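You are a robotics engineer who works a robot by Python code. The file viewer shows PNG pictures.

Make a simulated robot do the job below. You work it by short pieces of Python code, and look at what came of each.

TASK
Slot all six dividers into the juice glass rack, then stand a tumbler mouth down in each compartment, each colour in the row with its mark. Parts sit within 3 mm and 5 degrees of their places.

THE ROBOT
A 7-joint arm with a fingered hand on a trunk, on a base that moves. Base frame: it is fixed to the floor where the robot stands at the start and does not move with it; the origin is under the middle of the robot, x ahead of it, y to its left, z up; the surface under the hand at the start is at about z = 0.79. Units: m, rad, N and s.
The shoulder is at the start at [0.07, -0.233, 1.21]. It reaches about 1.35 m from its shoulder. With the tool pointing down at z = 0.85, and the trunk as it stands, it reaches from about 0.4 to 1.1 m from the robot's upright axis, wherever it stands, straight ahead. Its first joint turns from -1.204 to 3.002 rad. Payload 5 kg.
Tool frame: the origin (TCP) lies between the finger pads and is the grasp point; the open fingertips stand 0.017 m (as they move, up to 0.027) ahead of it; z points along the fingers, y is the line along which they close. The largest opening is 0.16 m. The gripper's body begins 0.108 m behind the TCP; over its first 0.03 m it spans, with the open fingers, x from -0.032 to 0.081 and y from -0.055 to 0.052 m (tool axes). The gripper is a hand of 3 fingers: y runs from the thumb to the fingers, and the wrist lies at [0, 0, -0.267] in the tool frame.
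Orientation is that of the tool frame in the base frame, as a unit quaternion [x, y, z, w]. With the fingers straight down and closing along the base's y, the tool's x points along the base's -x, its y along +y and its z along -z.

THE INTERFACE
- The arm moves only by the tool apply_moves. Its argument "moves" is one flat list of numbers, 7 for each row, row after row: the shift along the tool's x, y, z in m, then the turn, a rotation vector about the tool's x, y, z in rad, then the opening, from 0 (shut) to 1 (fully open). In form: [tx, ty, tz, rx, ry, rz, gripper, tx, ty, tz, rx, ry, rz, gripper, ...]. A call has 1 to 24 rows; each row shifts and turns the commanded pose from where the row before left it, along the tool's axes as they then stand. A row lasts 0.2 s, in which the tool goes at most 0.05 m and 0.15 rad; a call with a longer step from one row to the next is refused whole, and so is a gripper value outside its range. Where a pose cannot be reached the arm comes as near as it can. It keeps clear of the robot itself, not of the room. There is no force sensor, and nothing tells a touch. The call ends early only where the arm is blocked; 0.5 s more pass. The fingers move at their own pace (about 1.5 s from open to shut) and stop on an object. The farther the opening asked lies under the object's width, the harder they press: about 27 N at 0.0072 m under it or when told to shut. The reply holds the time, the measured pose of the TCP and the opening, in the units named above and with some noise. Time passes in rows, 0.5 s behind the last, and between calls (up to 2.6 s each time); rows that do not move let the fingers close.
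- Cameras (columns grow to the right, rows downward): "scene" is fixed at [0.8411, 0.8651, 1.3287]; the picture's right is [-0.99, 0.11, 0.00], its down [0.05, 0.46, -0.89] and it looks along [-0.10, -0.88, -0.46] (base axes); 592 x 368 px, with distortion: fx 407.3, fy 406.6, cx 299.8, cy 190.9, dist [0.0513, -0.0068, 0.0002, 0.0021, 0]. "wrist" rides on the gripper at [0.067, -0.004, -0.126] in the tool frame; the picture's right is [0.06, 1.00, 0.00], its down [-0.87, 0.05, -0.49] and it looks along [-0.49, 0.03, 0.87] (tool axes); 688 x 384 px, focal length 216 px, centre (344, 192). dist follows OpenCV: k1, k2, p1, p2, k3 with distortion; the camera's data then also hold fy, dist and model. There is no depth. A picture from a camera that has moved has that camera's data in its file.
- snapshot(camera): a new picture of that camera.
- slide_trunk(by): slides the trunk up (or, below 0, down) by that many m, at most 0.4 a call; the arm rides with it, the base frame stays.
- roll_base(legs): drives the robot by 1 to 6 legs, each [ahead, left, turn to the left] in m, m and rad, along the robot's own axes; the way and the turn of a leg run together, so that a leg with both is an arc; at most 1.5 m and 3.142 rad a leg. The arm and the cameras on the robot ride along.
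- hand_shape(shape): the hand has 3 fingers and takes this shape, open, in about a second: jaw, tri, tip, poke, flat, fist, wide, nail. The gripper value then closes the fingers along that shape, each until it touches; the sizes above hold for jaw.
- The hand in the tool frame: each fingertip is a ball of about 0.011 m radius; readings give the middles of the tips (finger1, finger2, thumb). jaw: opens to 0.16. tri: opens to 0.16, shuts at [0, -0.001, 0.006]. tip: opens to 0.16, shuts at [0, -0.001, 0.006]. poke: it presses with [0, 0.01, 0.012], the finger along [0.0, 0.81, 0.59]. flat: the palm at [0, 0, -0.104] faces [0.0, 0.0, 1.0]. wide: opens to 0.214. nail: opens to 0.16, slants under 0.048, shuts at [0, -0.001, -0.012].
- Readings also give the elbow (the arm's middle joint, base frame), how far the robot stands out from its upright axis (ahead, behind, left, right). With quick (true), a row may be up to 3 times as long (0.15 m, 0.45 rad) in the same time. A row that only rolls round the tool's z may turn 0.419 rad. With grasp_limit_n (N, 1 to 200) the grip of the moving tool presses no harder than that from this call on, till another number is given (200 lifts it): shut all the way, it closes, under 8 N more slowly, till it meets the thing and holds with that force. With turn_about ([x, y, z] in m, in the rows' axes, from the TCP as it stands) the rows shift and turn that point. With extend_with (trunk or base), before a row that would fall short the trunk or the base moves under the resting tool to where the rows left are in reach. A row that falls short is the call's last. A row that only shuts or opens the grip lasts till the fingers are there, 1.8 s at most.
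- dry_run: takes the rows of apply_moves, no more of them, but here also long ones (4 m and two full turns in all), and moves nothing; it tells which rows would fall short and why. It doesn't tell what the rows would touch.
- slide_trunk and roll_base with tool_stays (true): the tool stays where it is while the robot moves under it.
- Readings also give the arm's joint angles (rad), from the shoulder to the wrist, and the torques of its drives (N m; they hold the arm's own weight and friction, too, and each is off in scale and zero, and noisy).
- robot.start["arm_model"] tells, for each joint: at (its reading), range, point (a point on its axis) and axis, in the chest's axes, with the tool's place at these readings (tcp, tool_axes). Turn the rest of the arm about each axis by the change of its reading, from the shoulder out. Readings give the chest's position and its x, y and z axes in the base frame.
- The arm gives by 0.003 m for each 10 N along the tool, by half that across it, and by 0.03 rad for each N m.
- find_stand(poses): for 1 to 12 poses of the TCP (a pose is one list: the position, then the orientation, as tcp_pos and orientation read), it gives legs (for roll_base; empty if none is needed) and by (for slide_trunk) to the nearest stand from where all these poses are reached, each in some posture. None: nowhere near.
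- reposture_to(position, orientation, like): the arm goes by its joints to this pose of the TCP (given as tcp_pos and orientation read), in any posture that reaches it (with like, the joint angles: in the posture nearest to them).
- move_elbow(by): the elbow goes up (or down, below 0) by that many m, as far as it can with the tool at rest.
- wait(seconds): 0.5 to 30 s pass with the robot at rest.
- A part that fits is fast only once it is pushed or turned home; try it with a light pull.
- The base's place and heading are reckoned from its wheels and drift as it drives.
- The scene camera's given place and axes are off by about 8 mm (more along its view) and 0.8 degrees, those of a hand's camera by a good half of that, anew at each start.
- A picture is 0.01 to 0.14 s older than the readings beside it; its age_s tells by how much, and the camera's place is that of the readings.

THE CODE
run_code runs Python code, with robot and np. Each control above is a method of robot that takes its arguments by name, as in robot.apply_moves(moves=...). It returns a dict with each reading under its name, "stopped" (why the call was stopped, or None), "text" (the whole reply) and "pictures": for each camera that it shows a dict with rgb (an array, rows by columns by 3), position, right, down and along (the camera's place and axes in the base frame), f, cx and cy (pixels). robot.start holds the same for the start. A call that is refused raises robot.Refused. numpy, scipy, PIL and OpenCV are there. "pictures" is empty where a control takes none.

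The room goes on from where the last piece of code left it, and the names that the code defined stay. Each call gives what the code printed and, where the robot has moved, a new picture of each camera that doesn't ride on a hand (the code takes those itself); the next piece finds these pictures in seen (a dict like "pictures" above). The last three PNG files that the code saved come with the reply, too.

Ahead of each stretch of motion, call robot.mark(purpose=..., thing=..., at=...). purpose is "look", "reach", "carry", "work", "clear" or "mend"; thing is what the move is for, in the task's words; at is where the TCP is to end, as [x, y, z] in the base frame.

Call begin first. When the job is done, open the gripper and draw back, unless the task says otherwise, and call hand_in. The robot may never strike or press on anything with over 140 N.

Request:
begin()

```text
The code runs in /workdir/runs/start0.
time: 0.0
tcp_pos: [0.6312, 0.2883, 1.0382]
orientation: [0.0, 1.0, 0.0, -0.001]
gripper_width: 0.1599
shape: jaw
fingertips: [[0.0153, 0.0898, 0.0064], [-0.0152, 0.0903, 0.007], [0.0001, -0.0919, 0.0055]]
joint angles: [2.119, -0.115, -1.813, 1.607, -1.237, 0.529, 1.747]
joint torques: [44.97, 10.5, 11.42, -10.53, 0.25, 0.4, -0.23]
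elbow: [0.5487, -0.1302, 1.4874]
trunk travel left (down, up): [-0.6, 0.34]
robot x, y, heading: [0.0005, -0.0014, -0.001]
stands out: [0.689, 0.28, 0.391, 0.31]
chest position: [0.006, -0.0005, 1.2096]
chest axes: [[1.0, 0.0, -0.0045], [0.0, 1.0, 0.0005], [0.0045, -0.0005, 1.0]]
at 0 s; pictures: scene
```

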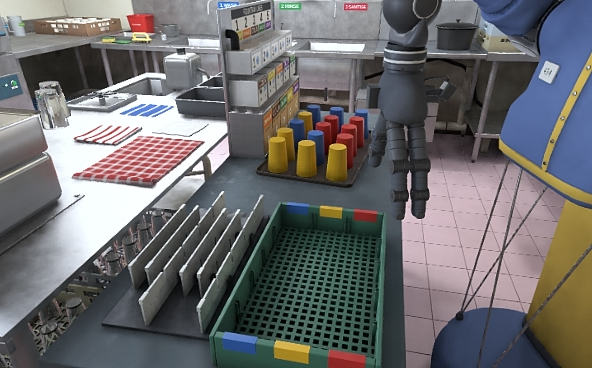

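```python
import numpy as np, cv2, json
from PIL import Image
print(robot.start.keys())
print(robot.start['arm_model'])
s=robot.snapshot(camera='scene'); w=robot.snapshot(camera='wrist')
print(s['text']); print(w['text'])
for k,v in w['pictures']['wrist'].items():
    if k!='rgb': print(k,v)
for k,v in s['pictures']['scene'].items():
    if k!='rgb': print(k,v)
S0=s['pictures']['scene'];W0=w['pictures']['wrist']
Image.fromarray(S0['rgb']).resize((592*3,368*3),Image.LANCZOS).save('s0.png')
Image.fromarray(W0['rgb']).resize((688*2,384*2),Image.LANCZOS).save('w0.png')
```

```text
dict_keys(['stopped', 'text', 'time', 'tcp_pos', 'orientation', 'gripper_width', 'shape', 'fingertips', 'joint angles', 'joint torques', 'elbow', 'trunk travel left (down, up)', 'robot x, y, heading', 'stands out', 'chest position', 'chest axes', 'pictures', 'arm_model'])
{'at': [2.11831, -0.11606, -1.81357, 1.60815, -1.23814, 0.52814, 1.74655], 'range': [[-1.15192, 2.96706], [-0.40143, 2.56563], [-2.56563, 2.56563], [0.03491, 2.51327], [-1.46608, 1.46608], [-2.00713, 2.00713], [-3.00197, 3.00197]], 'point': [[0.0646, -0.1447, 0.0009], [0.0646, -0.2326, 0.0009], [0.2071, -0.2131, 0.0887], [0.5407, -0.1312, 0.2835], [0.5721, 0.2813, 0.1825], [0.6195, 0.2896, 0.1015], [0.62, 0.2895, 0.0465]], 'axis': [[0.0, -1.0, 0.0005], [0.5244, -0.0004, -0.8515], [0.8458, 0.116, 0.5208], [-0.5327, 0.2391, 0.8118], [0.8463, 0.1519, 0.5106], [-0.1751, 0.9845, -0.0026], [0.008, -0.0012, -1.0]], 'slides': [False, False, False, False, False, False, False], 'tcp': [0.6217, 0.2892, -0.1652], 'tool_axes': [[-1.0, -0.0003, -0.008], [-0.0003, 1.0, -0.0012], [0.008, -0.0012, -1.0]]}
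taken
taken
position [0.5644 0.2839 1.1648]
right [-0.0627  0.998  -0.0013]
down [0.8703 0.0552 0.4895]
along [ 0.4886  0.0296 -0.872 ]
f 215.6
cx 344.0
cy 192.0
age_s 0.044
position [0.8411 0.8651 1.3287]
right [-0.9935  0.1136  0.    ]
down [ 0.0525  0.4589 -0.887 ]
along [-0.1007 -0.8812 -0.4618]
f 407.3
cx 299.8
cy 190.9
fy 406.6
dist [ 0.0513 -0.0068  0.0002  0.0021  0.    ]
model radial
age_s 0.047
at 0 s; pictures: s0.png, w0.png
```

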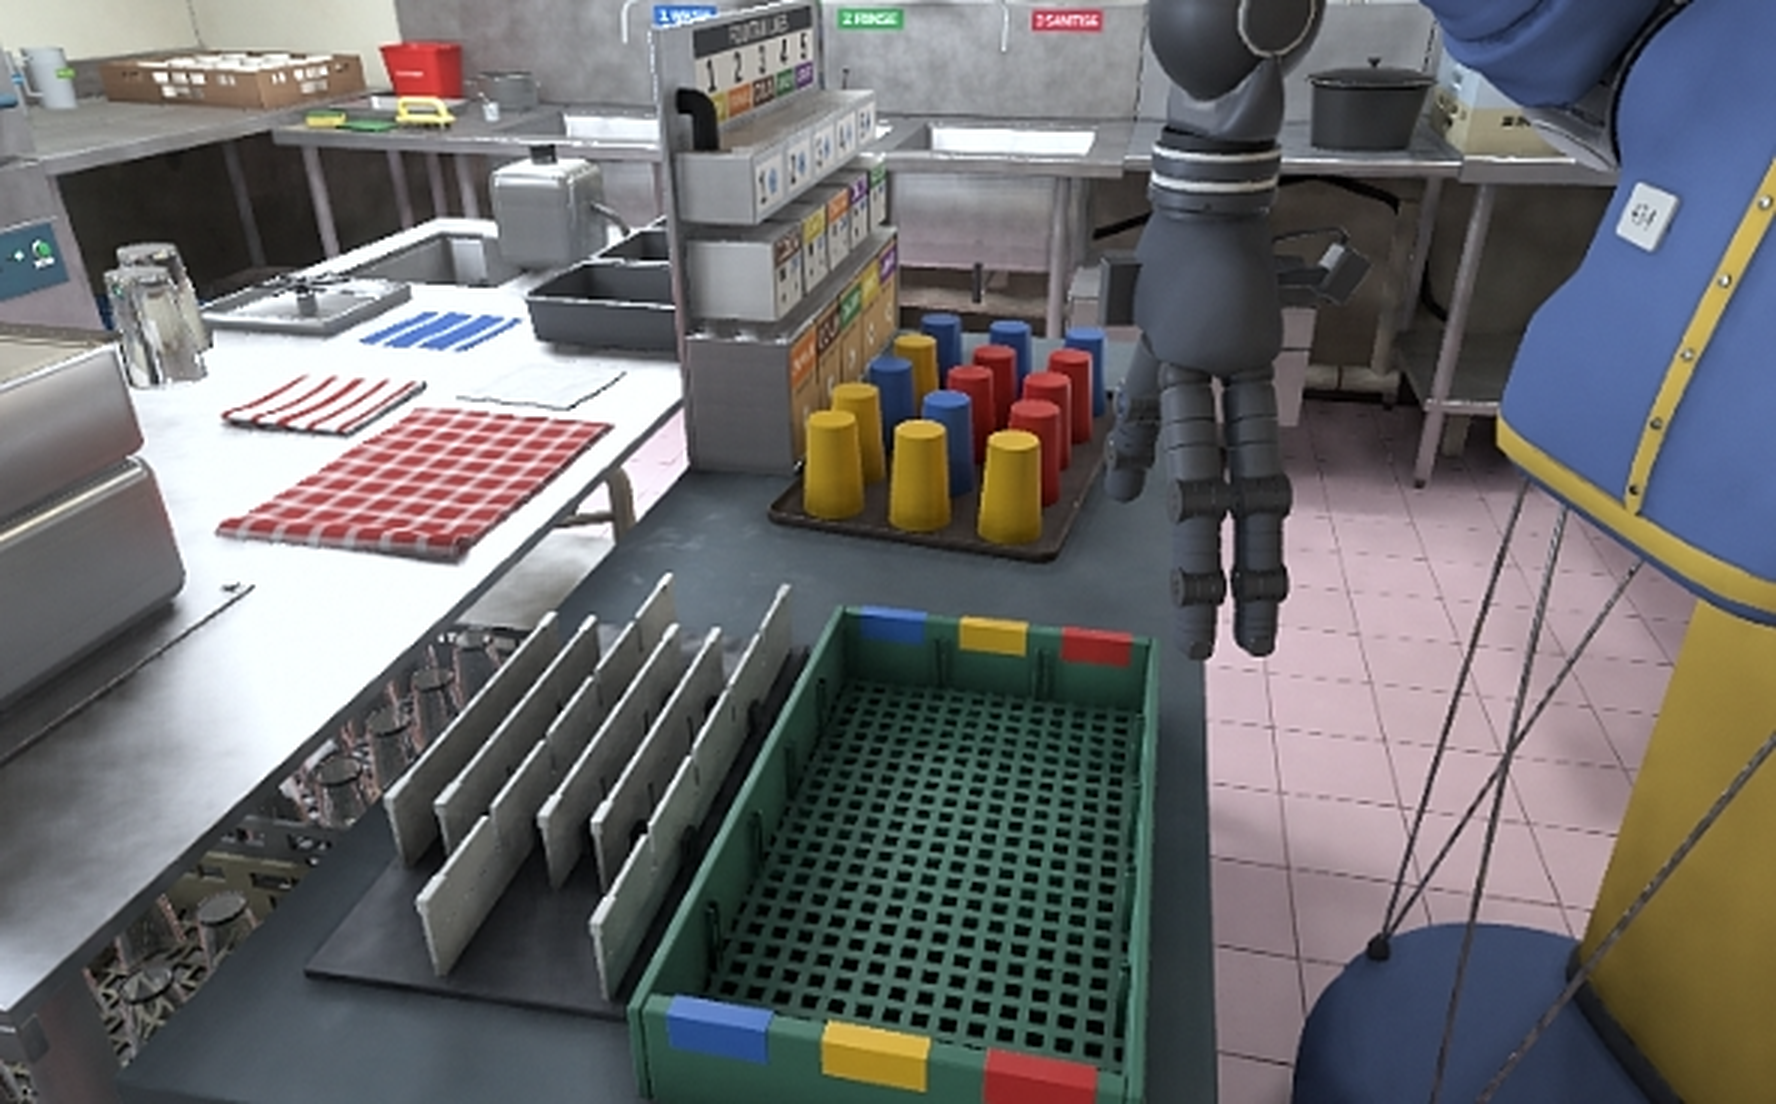

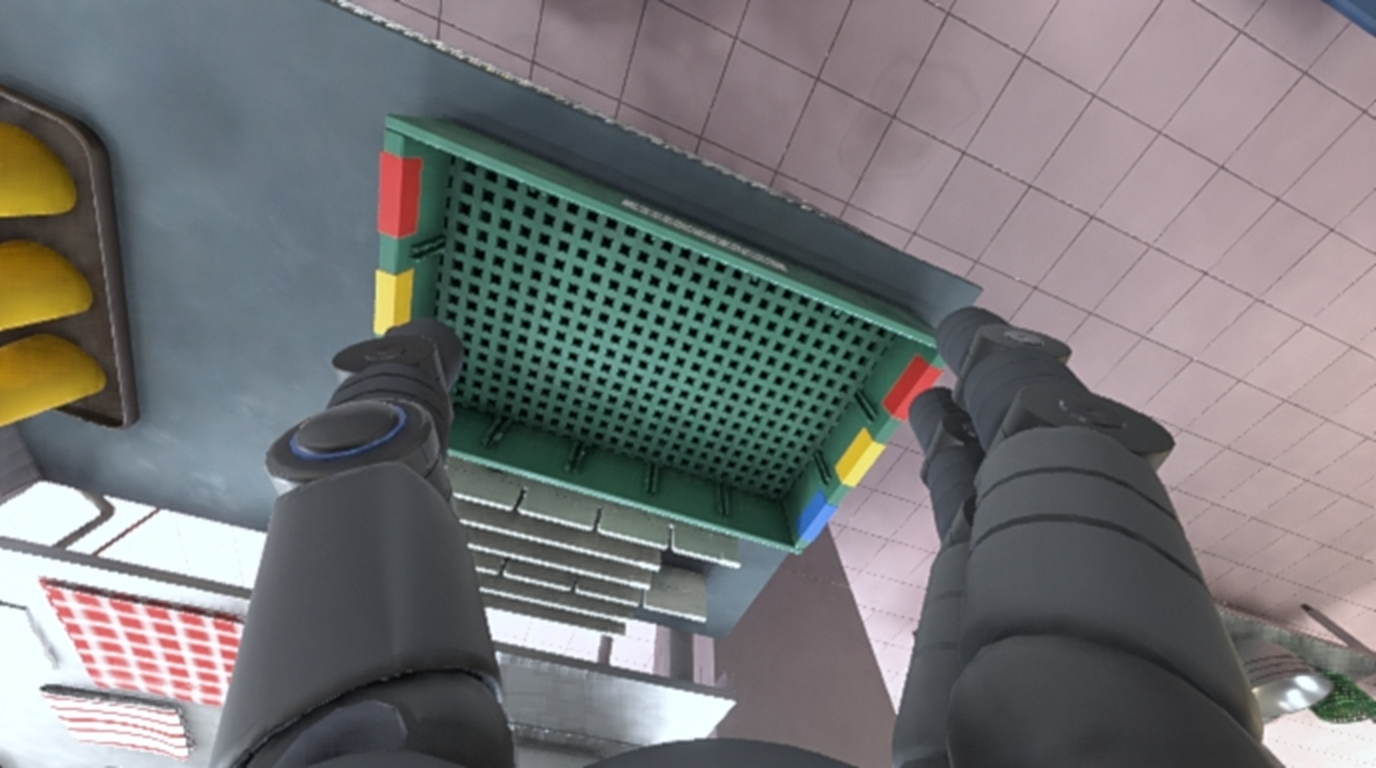

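```python
from scipy.spatial.transform import Rotation as Rot
from scipy.optimize import least_squares
def avg(cam,n=8):
    ps=[robot.snapshot(camera=cam)['pictures'][cam] for _ in range(n)]
    p=dict(ps[0]); p['rgb']=np.mean([q['rgb'].astype(float) for q in ps],0)
    for k in ['position','right','down','along']:
        p[k]=np.mean([np.array(q[k]) for q in ps],0)
    return p
def crop(p,x0,y0,x1,y1,sc,name,gam=1.0,pts=None,lines=None,grid=True):
    im=np.clip(p['rgb'],0,255).astype(np.float32)
    im=255*(im/255)**gam
    M=np.array([[sc,0,-(x0)*sc],[0,sc,-(y0)*sc]],float)
    o=cv2.warpAffine(im,M,(int((x1-x0)*sc),int((y1-y0)*sc)),flags=cv2.INTER_CUBIC)
    o=np.clip(o,0,255).astype(np.uint8).copy()
    if grid:
        st=10 if sc>=5 else 20
        for x in range(int(np.ceil(x0/st))*st,int(x1),st):
            X=int((x-x0)*sc); cv2.line(o,(X,0),(X,8),(255,255,0),1); cv2.putText(o,str(x),(X+2,20),0,0.4,(255,255,0),1)
        for y in range(int(np.ceil(y0/st))*st,int(y1),st):
            Y=int((y-y0)*sc); cv2.line(o,(0,Y),(8,Y),(255,255,0),1); cv2.putText(o,str(y),(10,Y+4),0,0.4,(255,255,0),1)
    if pts is not None:
        for u in pts:
            cv2.circle(o,(int(round((u[0]-x0)*sc*16)),int(round((u[1]-y0)*sc*16))),2*16,(255,0,255),1,cv2.LINE_AA,4)
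    if lines is not None:
        for L in lines:
            L=np.array(L)
            if np.abs(L).max()>5000: continue
            Q=np.round((L-[x0,y0])*sc*16).astype(np.int32)
            cv2.polylines(o,[Q],False,(255,0,255),1,cv2.LINE_AA,4)
    Image.fromarray(o).save(name)
SA=avg('scene',12); WA=avg('wrist',12)
print(np.std([robot.snapshot(camera='wrist')['pictures']['wrist']['position'] for _ in range(5)],0))
crop(SA,90,180,290,368,7,'a.png',0.8)
crop(SA,200,180,400,368,7,'b.png',0.7)
crop(WA,170,40,500,330,4.5,'c.png',0.8)
```

```text
[0. 0. 0.]
at 0 s; pictures: a.png, b.png, c.png
```

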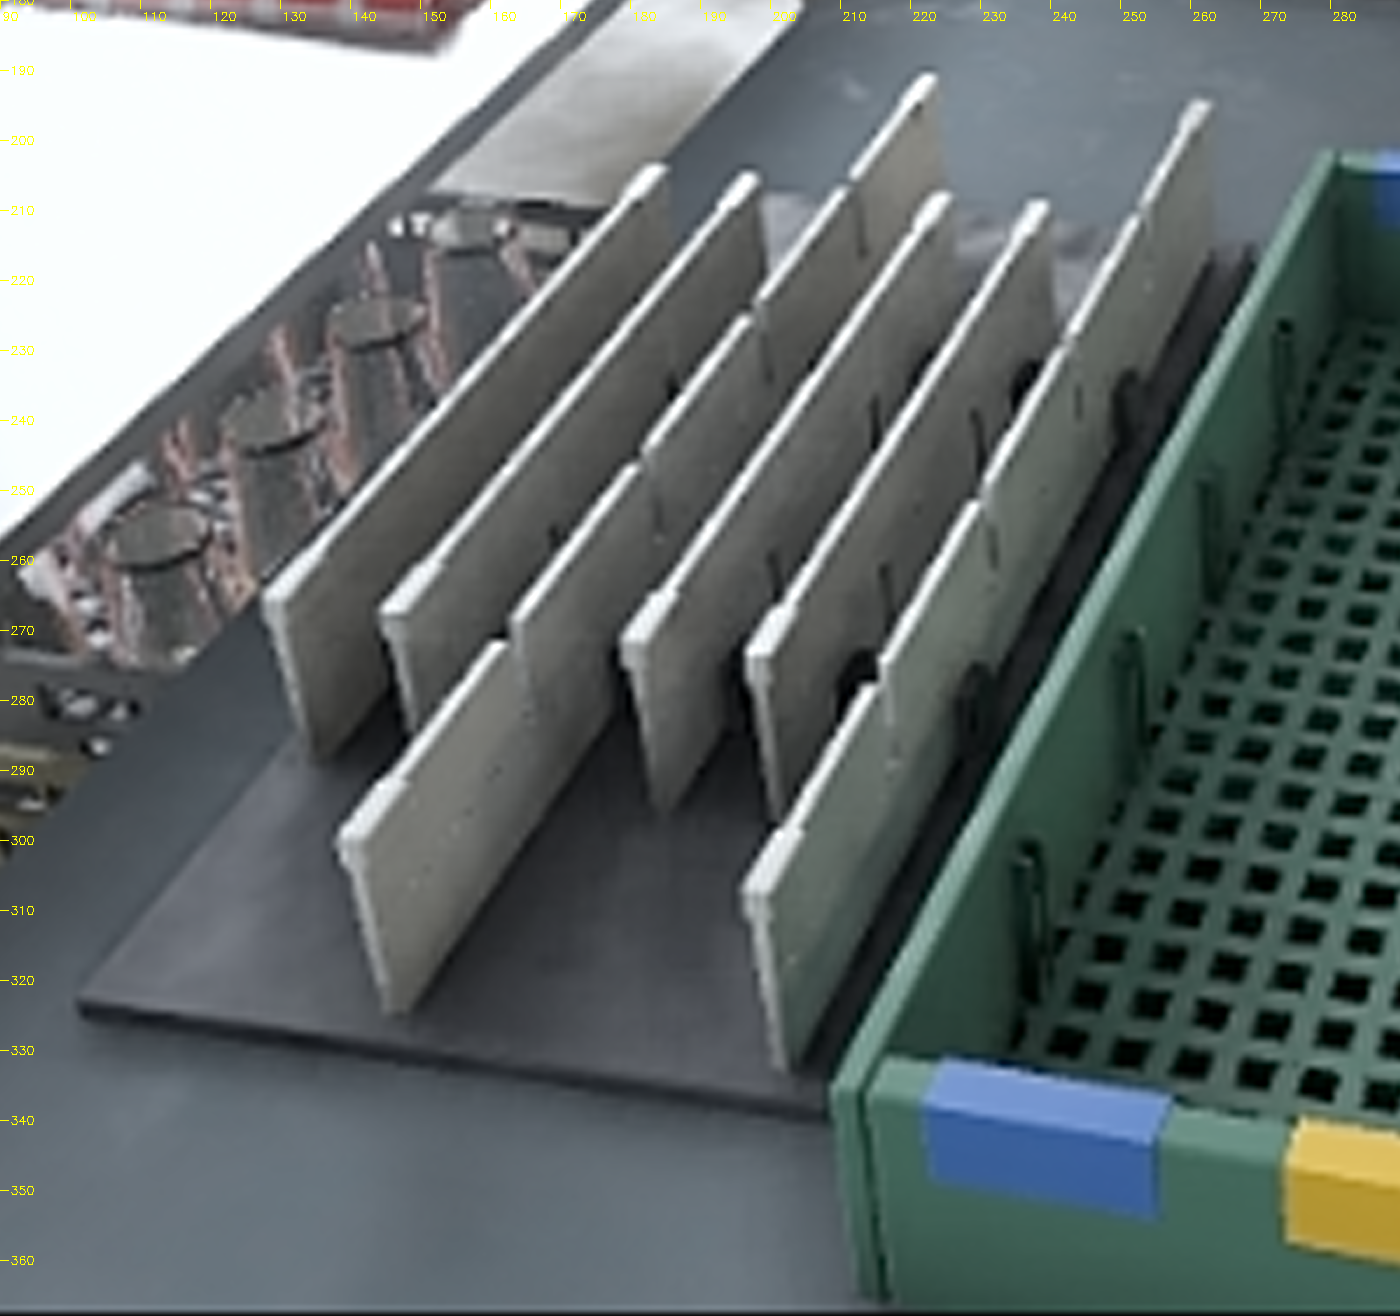

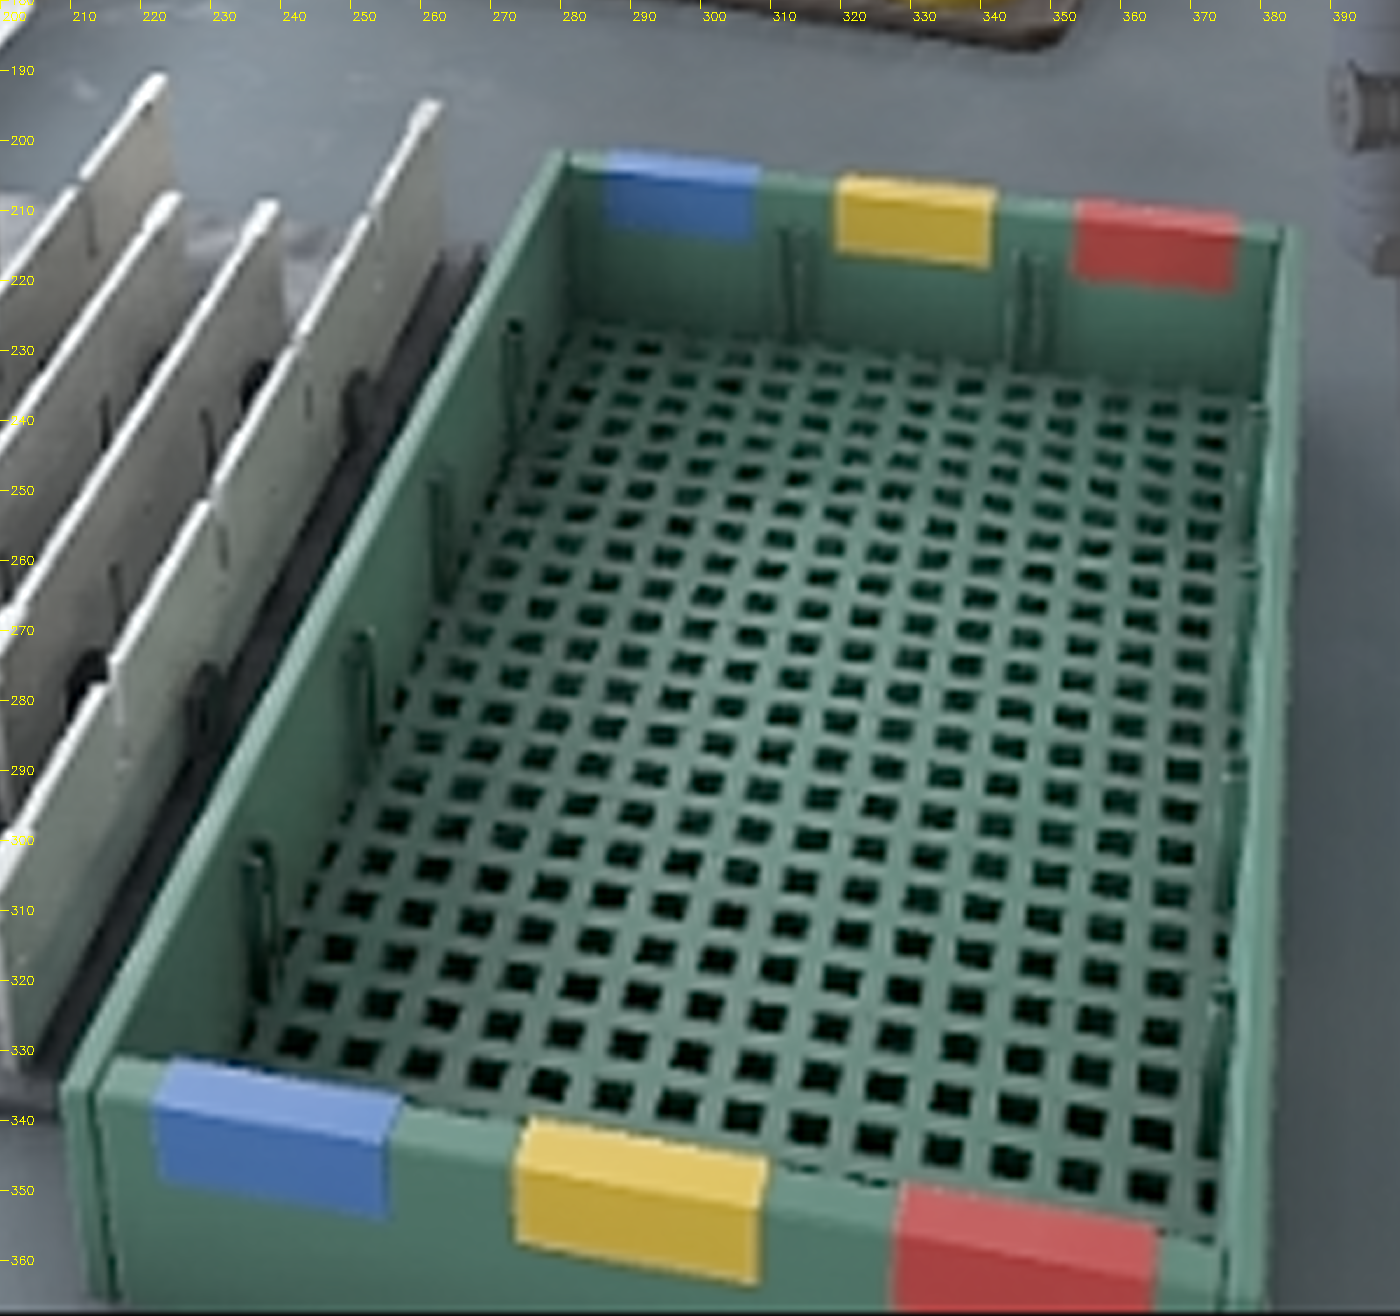

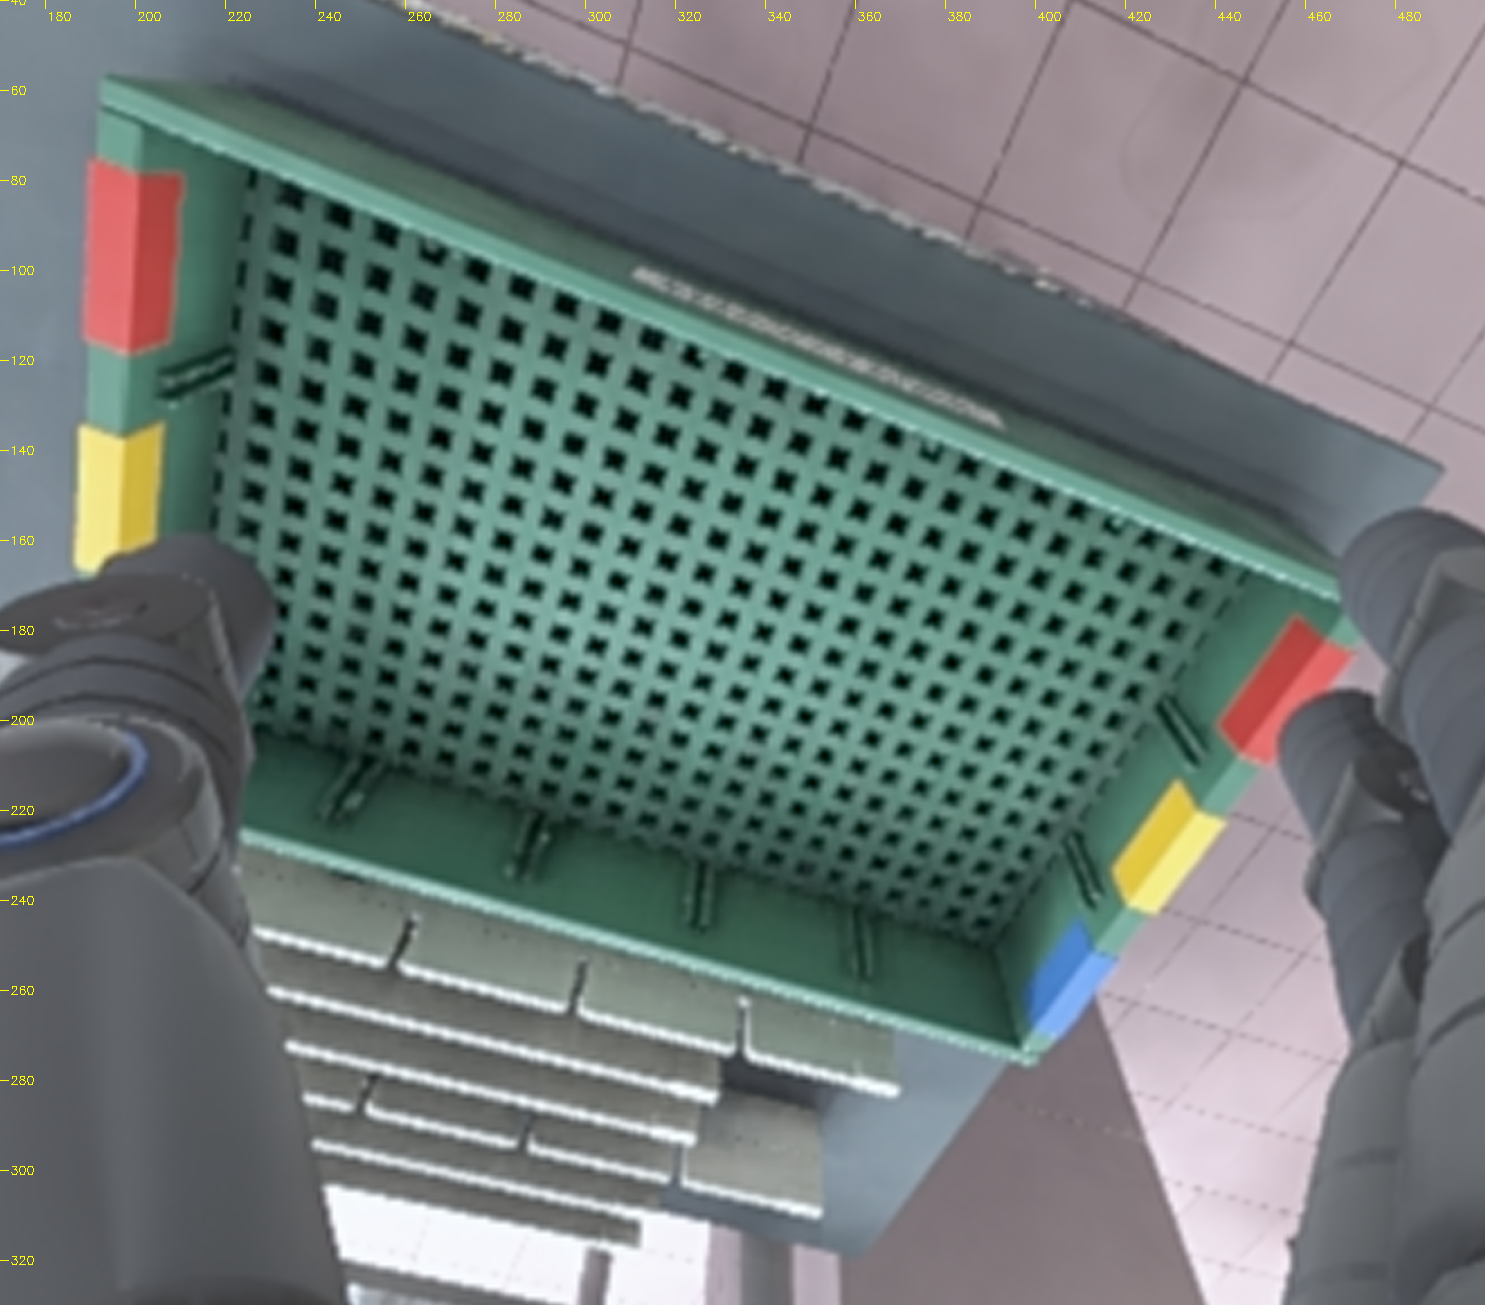

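```python
def camR(p): 
    M=np.array([p['right'],p['down'],p['along']],float)
    U,_,Vt=np.linalg.svd(M); return U@Vt
def proj(p,P):
    P=np.atleast_2d(P); c=(P-np.array(p['position']))@camR(p).T
    x=c[:,0]/c[:,2]; y=c[:,1]/c[:,2]
    if 'dist' in p:
        k1,k2,p1,p2,k3=p['dist']; r2=x*x+y*y; g=1+k1*r2+k2*r2*r2+k3*r2**3
        x,y=x*g+2*p1*x*y+p2*(r2+2*x*x), y*g+p1*(r2+2*y*y)+2*p2*x*y
    return np.c_[p['f']*x+p['cx'],p.get('fy',p['f'])*y+p['cy']]
def ray(p,u):
    u=np.atleast_2d(np.array(u,float))
    K=np.array([[p['f'],0,p['cx']],[0,p.get('fy',p['f']),p['cy']],[0,0,1]])
    n=cv2.undistortPoints(u.reshape(-1,1,2),K,np.array(p.get('dist',np.zeros(5)),float)).reshape(-1,2)
    d=np.c_[n,np.ones(len(n))]@camR(p); return d/np.linalg.norm(d,axis=1,keepdims=True)
def onz(p,u,z):
    d=ray(p,u); o=np.array(p['position']); t=(z-o[2])/d[:,2]; return o+d*t[:,None]
def tri(obs):
    A=np.zeros((3,3));b=np.zeros(3)
    for p,u in obs:
        d=ray(p,u)[0]; M=np.eye(3)-np.outer(d,d); A+=M; b+=M@np.array(p['position'])
    X=np.linalg.solve(A,b)
    return X,[np.round(proj(p,X)[0]-u,1) for p,u in obs]
np.set_printoptions(precision=4,suppress=True,linewidth=150)
pairs={'redA_out1':((376.8,210.6),(190,75.1)),'redA_out2':((353.7,208.3),(188.4,115.1)),'redA_in1':((376.6,213.2),(200.7,78.9)),'redA_in2':((353.5,210.8),(198.9,118.9)),
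'redA_b1':((376,222),(210.7,79.1)),'redA_b2':((353,219.6),(208.2,115.6)),'yelA_out':((342.3,207),(187.8,134.4)),'yelA_in':((342.2,209.6),(197.8,137.1)),
'redB_in1':((365.3,355),(464.4,182.2)),'redB_in2':((328.6,349),(446.2,207.8)),'redB_out1':((365,361.3),(471.3,185.1)),
'yelB_in1':((309.4,345.5),(436,220)),'yelB_in2':((275.3,339.7),(420.7,241.1)),'bluB_in1':((257.2,336.7),(412.7,251.1)),'bluB_in2':((224.7,331.2),(399.6,268.9)),'bluB_out2':((221.7,336.3),(404.4,271.1)),
'L1end':((198,307.3),(369.7,282.5)),'S1end':((198.3,273),(329.7,284.2)),'S2end':((180.3,271.5),(324.8,293.3)),'L2end':((139.5,299.3),(352.6,309.8)),'S3end':((146,266.7),(316.5,310)),'S4end':((129,265.3),(312.3,316.5)),
}
for k,(a,b) in pairs.items():
    X,e=tri([(SA,a),(WA,b)]); print(k,X,e)
crop(SA,240,90,400,200,8,'a.png',0.8)
crop(WA,300,90,400,145,12,'b.png',0.8)
crop(WA,0,20,200,260,5,'c.png',0.8)
```

```text
redA_out1 [0.58   0.0971 0.8664] [array([-0.3, -0.1]), array([ 0.3, -0.5])]
redA_out2 [0.6283 0.0807 0.8657] [array([-0., -0.]), array([ 0., -0.])]
redA_in1 [0.5836 0.1089 0.8666] [array([-0.1, -0.1]), array([ 0.1, -0.2])]
redA_in2 [0.632  0.0943 0.8673] [array([-0., -0.]), array([ 0., -0.])]
redA_b1 [0.5839 0.1094 0.8444] [array([-0.4, -0.2]), array([ 0.4, -0.7])]
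redA_b2 [0.6318 0.094  0.844 ] [array([-0., -0.]), array([ 0. , -0.1])]
yelA_out [0.6536 0.0739 0.8672] [array([-0.2, -0.1]), array([ 0.2, -0.3])]
yelA_in [0.6564 0.087  0.868 ] [array([-0.1, -0.1]), array([ 0.1, -0.2])]
redB_in1 [0.7047 0.4794 0.8646] [array([1.1, 0.4]), array([-0.7,  0.8])]
redB_in2 [0.7533 0.4648 0.8652] [array([1.1, 0.6]), array([-0.6,  0.9])]
redB_out1 [0.7083 0.4907 0.8662] [array([1.1, 0.4]), array([-0.7,  0.8])]
yelB_in1 [0.7794 0.4552 0.8645] [array([0.9, 0.6]), array([-0.5,  0.7])]
yelB_in2 [0.8272 0.4399 0.8653] [array([0.6, 0.5]), array([-0.3,  0.5])]
bluB_in1 [0.8531 0.431  0.8649] [array([0.6, 0.5]), array([-0.3,  0.5])]
bluB_in2 [0.9008 0.4153 0.8656] [array([0.3, 0.3]), array([-0.1,  0.3])]
bluB_out2 [0.9046 0.4255 0.867 ] [array([0.2, 0.2]), array([-0.1,  0.2])]
L1end [0.9452 0.3608 0.8656] [array([0.3, 0.3]), array([-0.1,  0.3])]
S1end [0.9533 0.2777 0.8677] [array([0.3, 0.4]), array([-0.2,  0.4])]
S2end [0.9856 0.268  0.8663] [array([0.3, 0.4]), array([-0.2,  0.4])]
L2end [1.0399 0.3326 0.8669] [array([0.3, 0.5]), array([-0.2,  0.4])]
S3end [1.0472 0.2496 0.8672] [array([0.6, 1. ]), array([-0.5,  0.9])]
S4end [1.0791 0.239  0.8645] [array([0.7, 1.3]), array([-0.6,  1.2])]
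at 0 s; pictures: a.png, b.png, c.png
```

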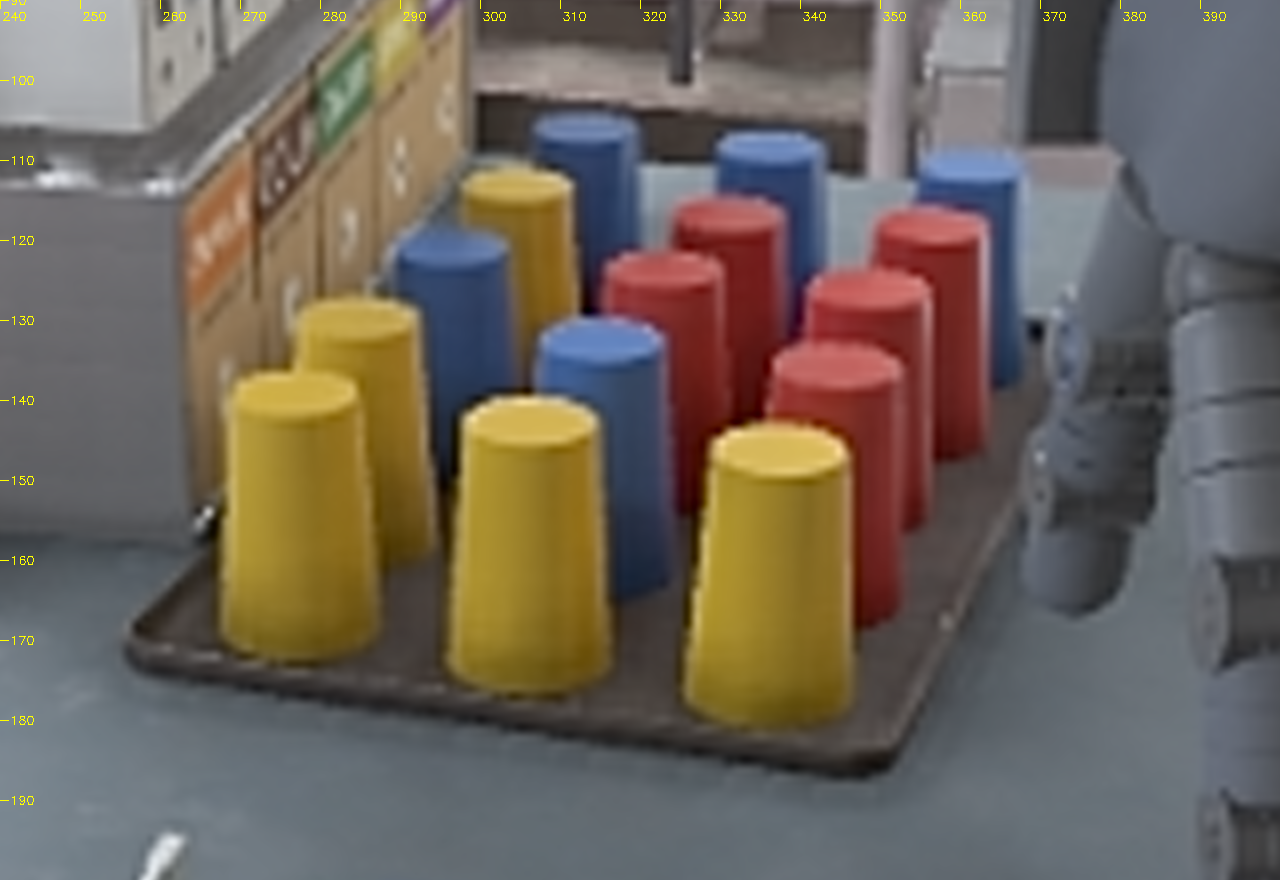

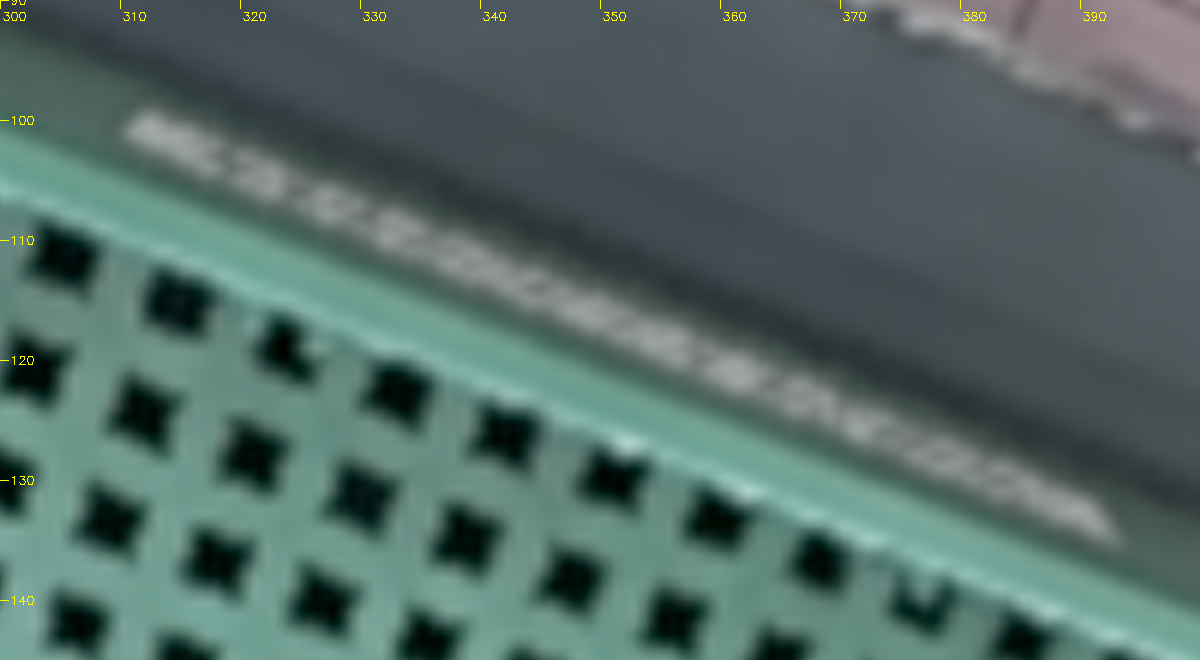

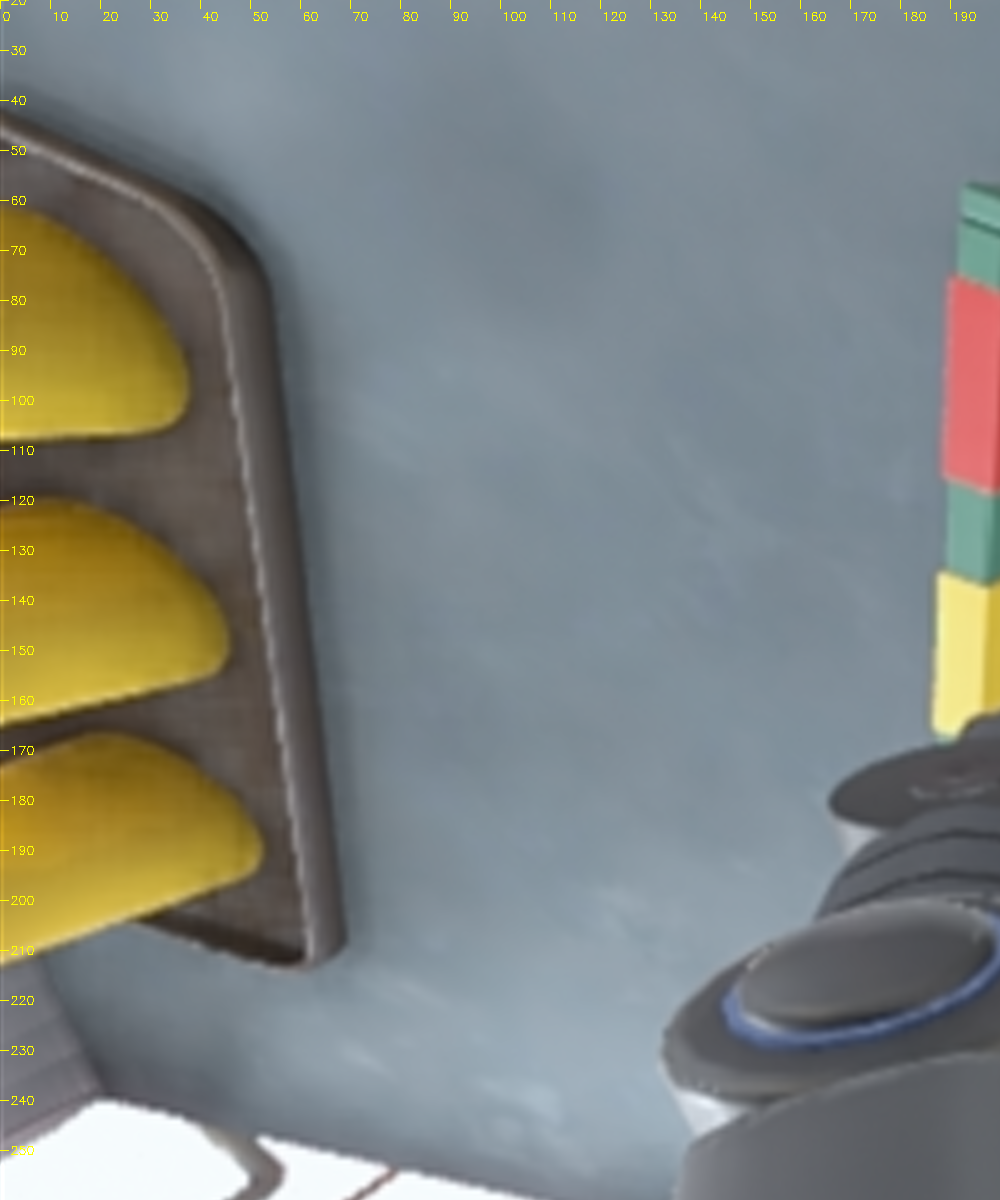

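```python
from scipy import ndimage as ndi
def rackT(c):  # c: x,y,yaw
    a=c[2]; return np.array([[np.cos(a),-np.sin(a),0],[np.sin(a),np.cos(a),0],[0,0,1]]),np.array([c[0],c[1],0])
RK=np.array([0.742,0.263,np.radians(-18.1)])
def r2b(P,c=None):
    R,t=rackT(RK if c is None else c); return np.atleast_2d(P)@R.T+t
def b2r(P,c=None):
    R,t=rackT(RK if c is None else c); return (np.atleast_2d(P)-t)@R
def ortho(p,z,u0,u1,v0,v1,res=0.0005):
    us=np.arange(u0,u1,res); vs=np.arange(v0,v1,res)
    V,U=np.meshgrid(vs,us)
    q=proj(p,r2b(np.c_[U.ravel(),V.ravel(),np.full(U.size,z)])).astype(np.float32)
    return cv2.remap(p['rgb'].astype(np.float32),q[:,0].reshape(U.shape),q[:,1].reshape(U.shape),cv2.INTER_CUBIC)
def sv(im,name,g=1): Image.fromarray((255*(np.clip(im,0,255)/255)**g).astype(np.uint8)).save(name)
sv(np.vstack([ortho(SA,0.80,-.14,.14,-.23,.23),ortho(WA,0.80,-.14,.14,-.23,.23)]),'a.png',.7)
sv(np.vstack([ortho(SA,0.866,-.14,.36,-.26,.23,.0007),ortho(WA,0.866,-.14,.36,-.26,.23,.0007)]),'b.png',.8)
```

```text
at 0 s; pictures: a.png, b.png
```

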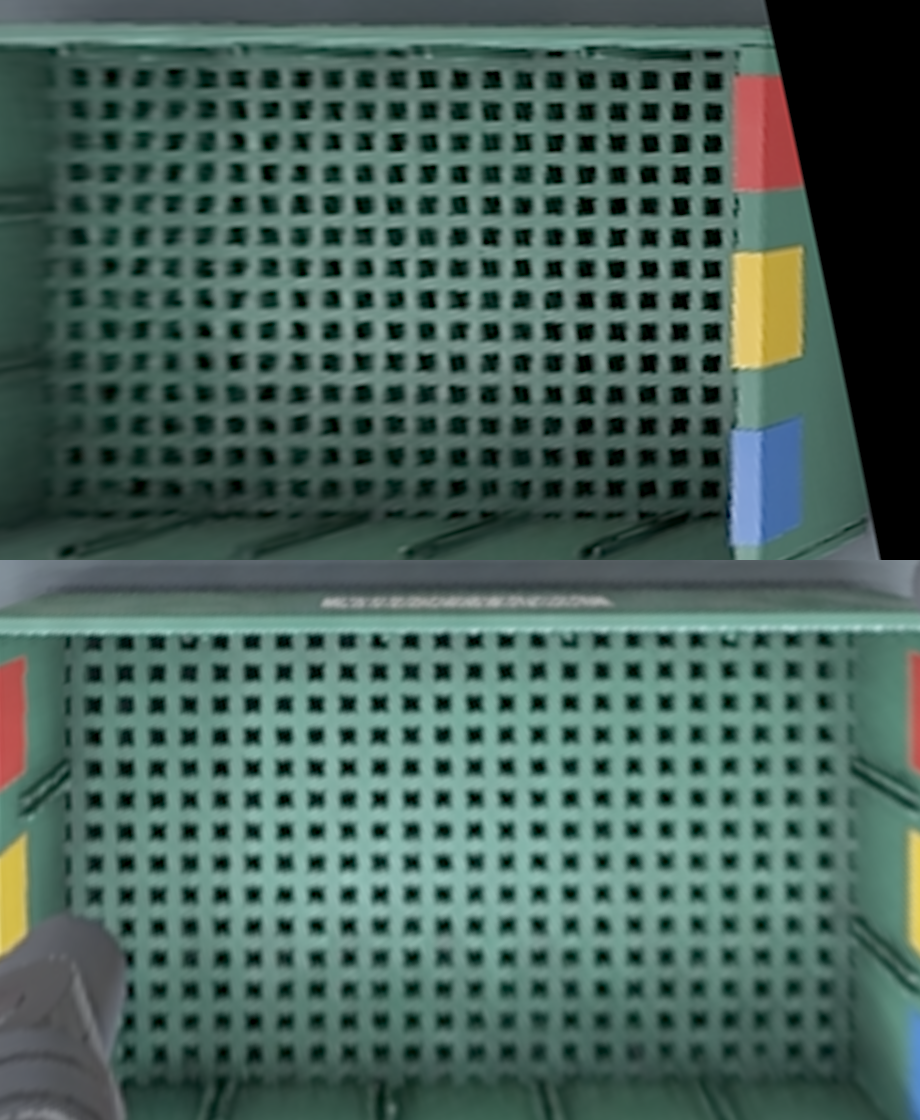

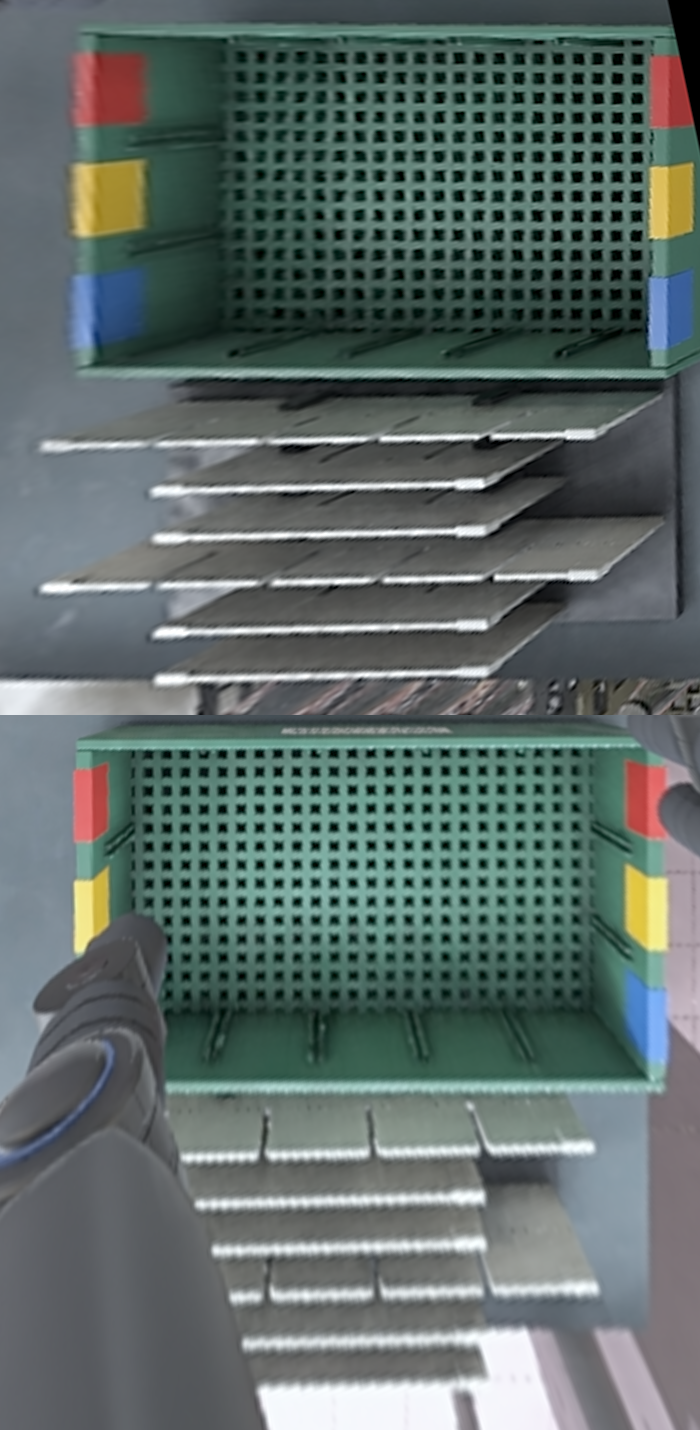

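```python
PITCH=0.0159; ZF=0.798
def gray(p): return p['rgb'].astype(np.float32)[...,1]
def samp(g,q): return ndi.map_coordinates(g,[q[...,1],q[...,0]],order=1,mode='nearest')
def detect_holes(p,rk=None,zf=None,pitch=None,it=3,maxsh=0.005):
    zf=ZF if zf is None else zf; pitch=PITCH if pitch is None else pitch
    rgb=p['rgb'].astype(np.float32); g=rgb[...,1]; H,W=g.shape
    o=np.linspace(-1,1,17)*pitch/2; A,B=np.meshgrid(o,o,indexing='ij')
    out=[]
    for i in range(-7,7):
        for j in range(-12,12):
            c0=np.array([(i+.5)*pitch,(j+.5)*pitch]); c=c0.copy(); ok=True
            if ((r2b([c[0],c[1],zf],rk)[0]-p['position'])@np.array(p['along']))<0.03: continue
            for k in range(it+1):
                q=proj(p,r2b(np.c_[c[0]+A.ravel(),c[1]+B.ravel(),np.full(A.size,zf)],rk))
                if q.min()<1 or q[:,0].max()>W-2 or q[:,1].max()>H-2: ok=False;break
                v=samp(g,q).reshape(A.shape)
                bord=np.r_[v[0],v[-1],v[:,0],v[:,-1]]; bg=np.median(bord); mn=v.min()
                w=np.clip(bg-0.25*(bg-mn)-v,0,None)*(np.maximum(abs(A),abs(B))<pitch*0.45)
                if w.sum()<=0: ok=False;break
                c=c+np.array([(w*A).sum(),(w*B).sum()])/w.sum()
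            if not ok or np.linalg.norm(c-c0)>maxsh: continue
            r=samp(rgb[...,0],q).reshape(A.shape); rb=np.r_[r[0],r[-1],r[:,0],r[:,-1]]
            if mn>0.5*bg or bord.std()>0.13*bg or np.min(bord-rb)<0.1*bg: continue
            out.append((i,j,*proj(p,r2b([c[0],c[1],zf],rk))[0]))
    return np.array(out).reshape(-1,4)
hS=detect_holes(SA,zf=0.80,pitch=0.01585); hW=detect_holes(WA,zf=0.80,pitch=0.01585)
print(len(hS),len(hW))
crop(SA,200,180,400,368,6,'a.png',0.7,pts=hS[:,2:]); crop(WA,170,40,500,330,4,'b.png',0.8,pts=hW[:,2:])
def adj(p,d):
    # d: shift (3) and turn (3) in camera axes
    R=camR(p); q=dict(p); q['position']=np.array(p['position'])+d[:3]@R
    R2=Rot.from_rotvec(d[3:6]).as_matrix().T@R
    q['right'],q['down'],q['along']=R2; return q
for k in ['position','right','down','along']: print(k,WA[k])
r=robot.start; print(r['tcp_pos'],r['orientation'])
```

```text
0 283
position [0.5644 0.2839 1.1648]
right [-0.0627  0.998  -0.0013]
down [0.8703 0.0552 0.4895]
along [ 0.4886  0.0296 -0.872 ]
[0.6312, 0.2883, 1.0382] [0.0, 1.0, 0.0, -0.001]
at 0 s; pictures: a.png, b.png
```

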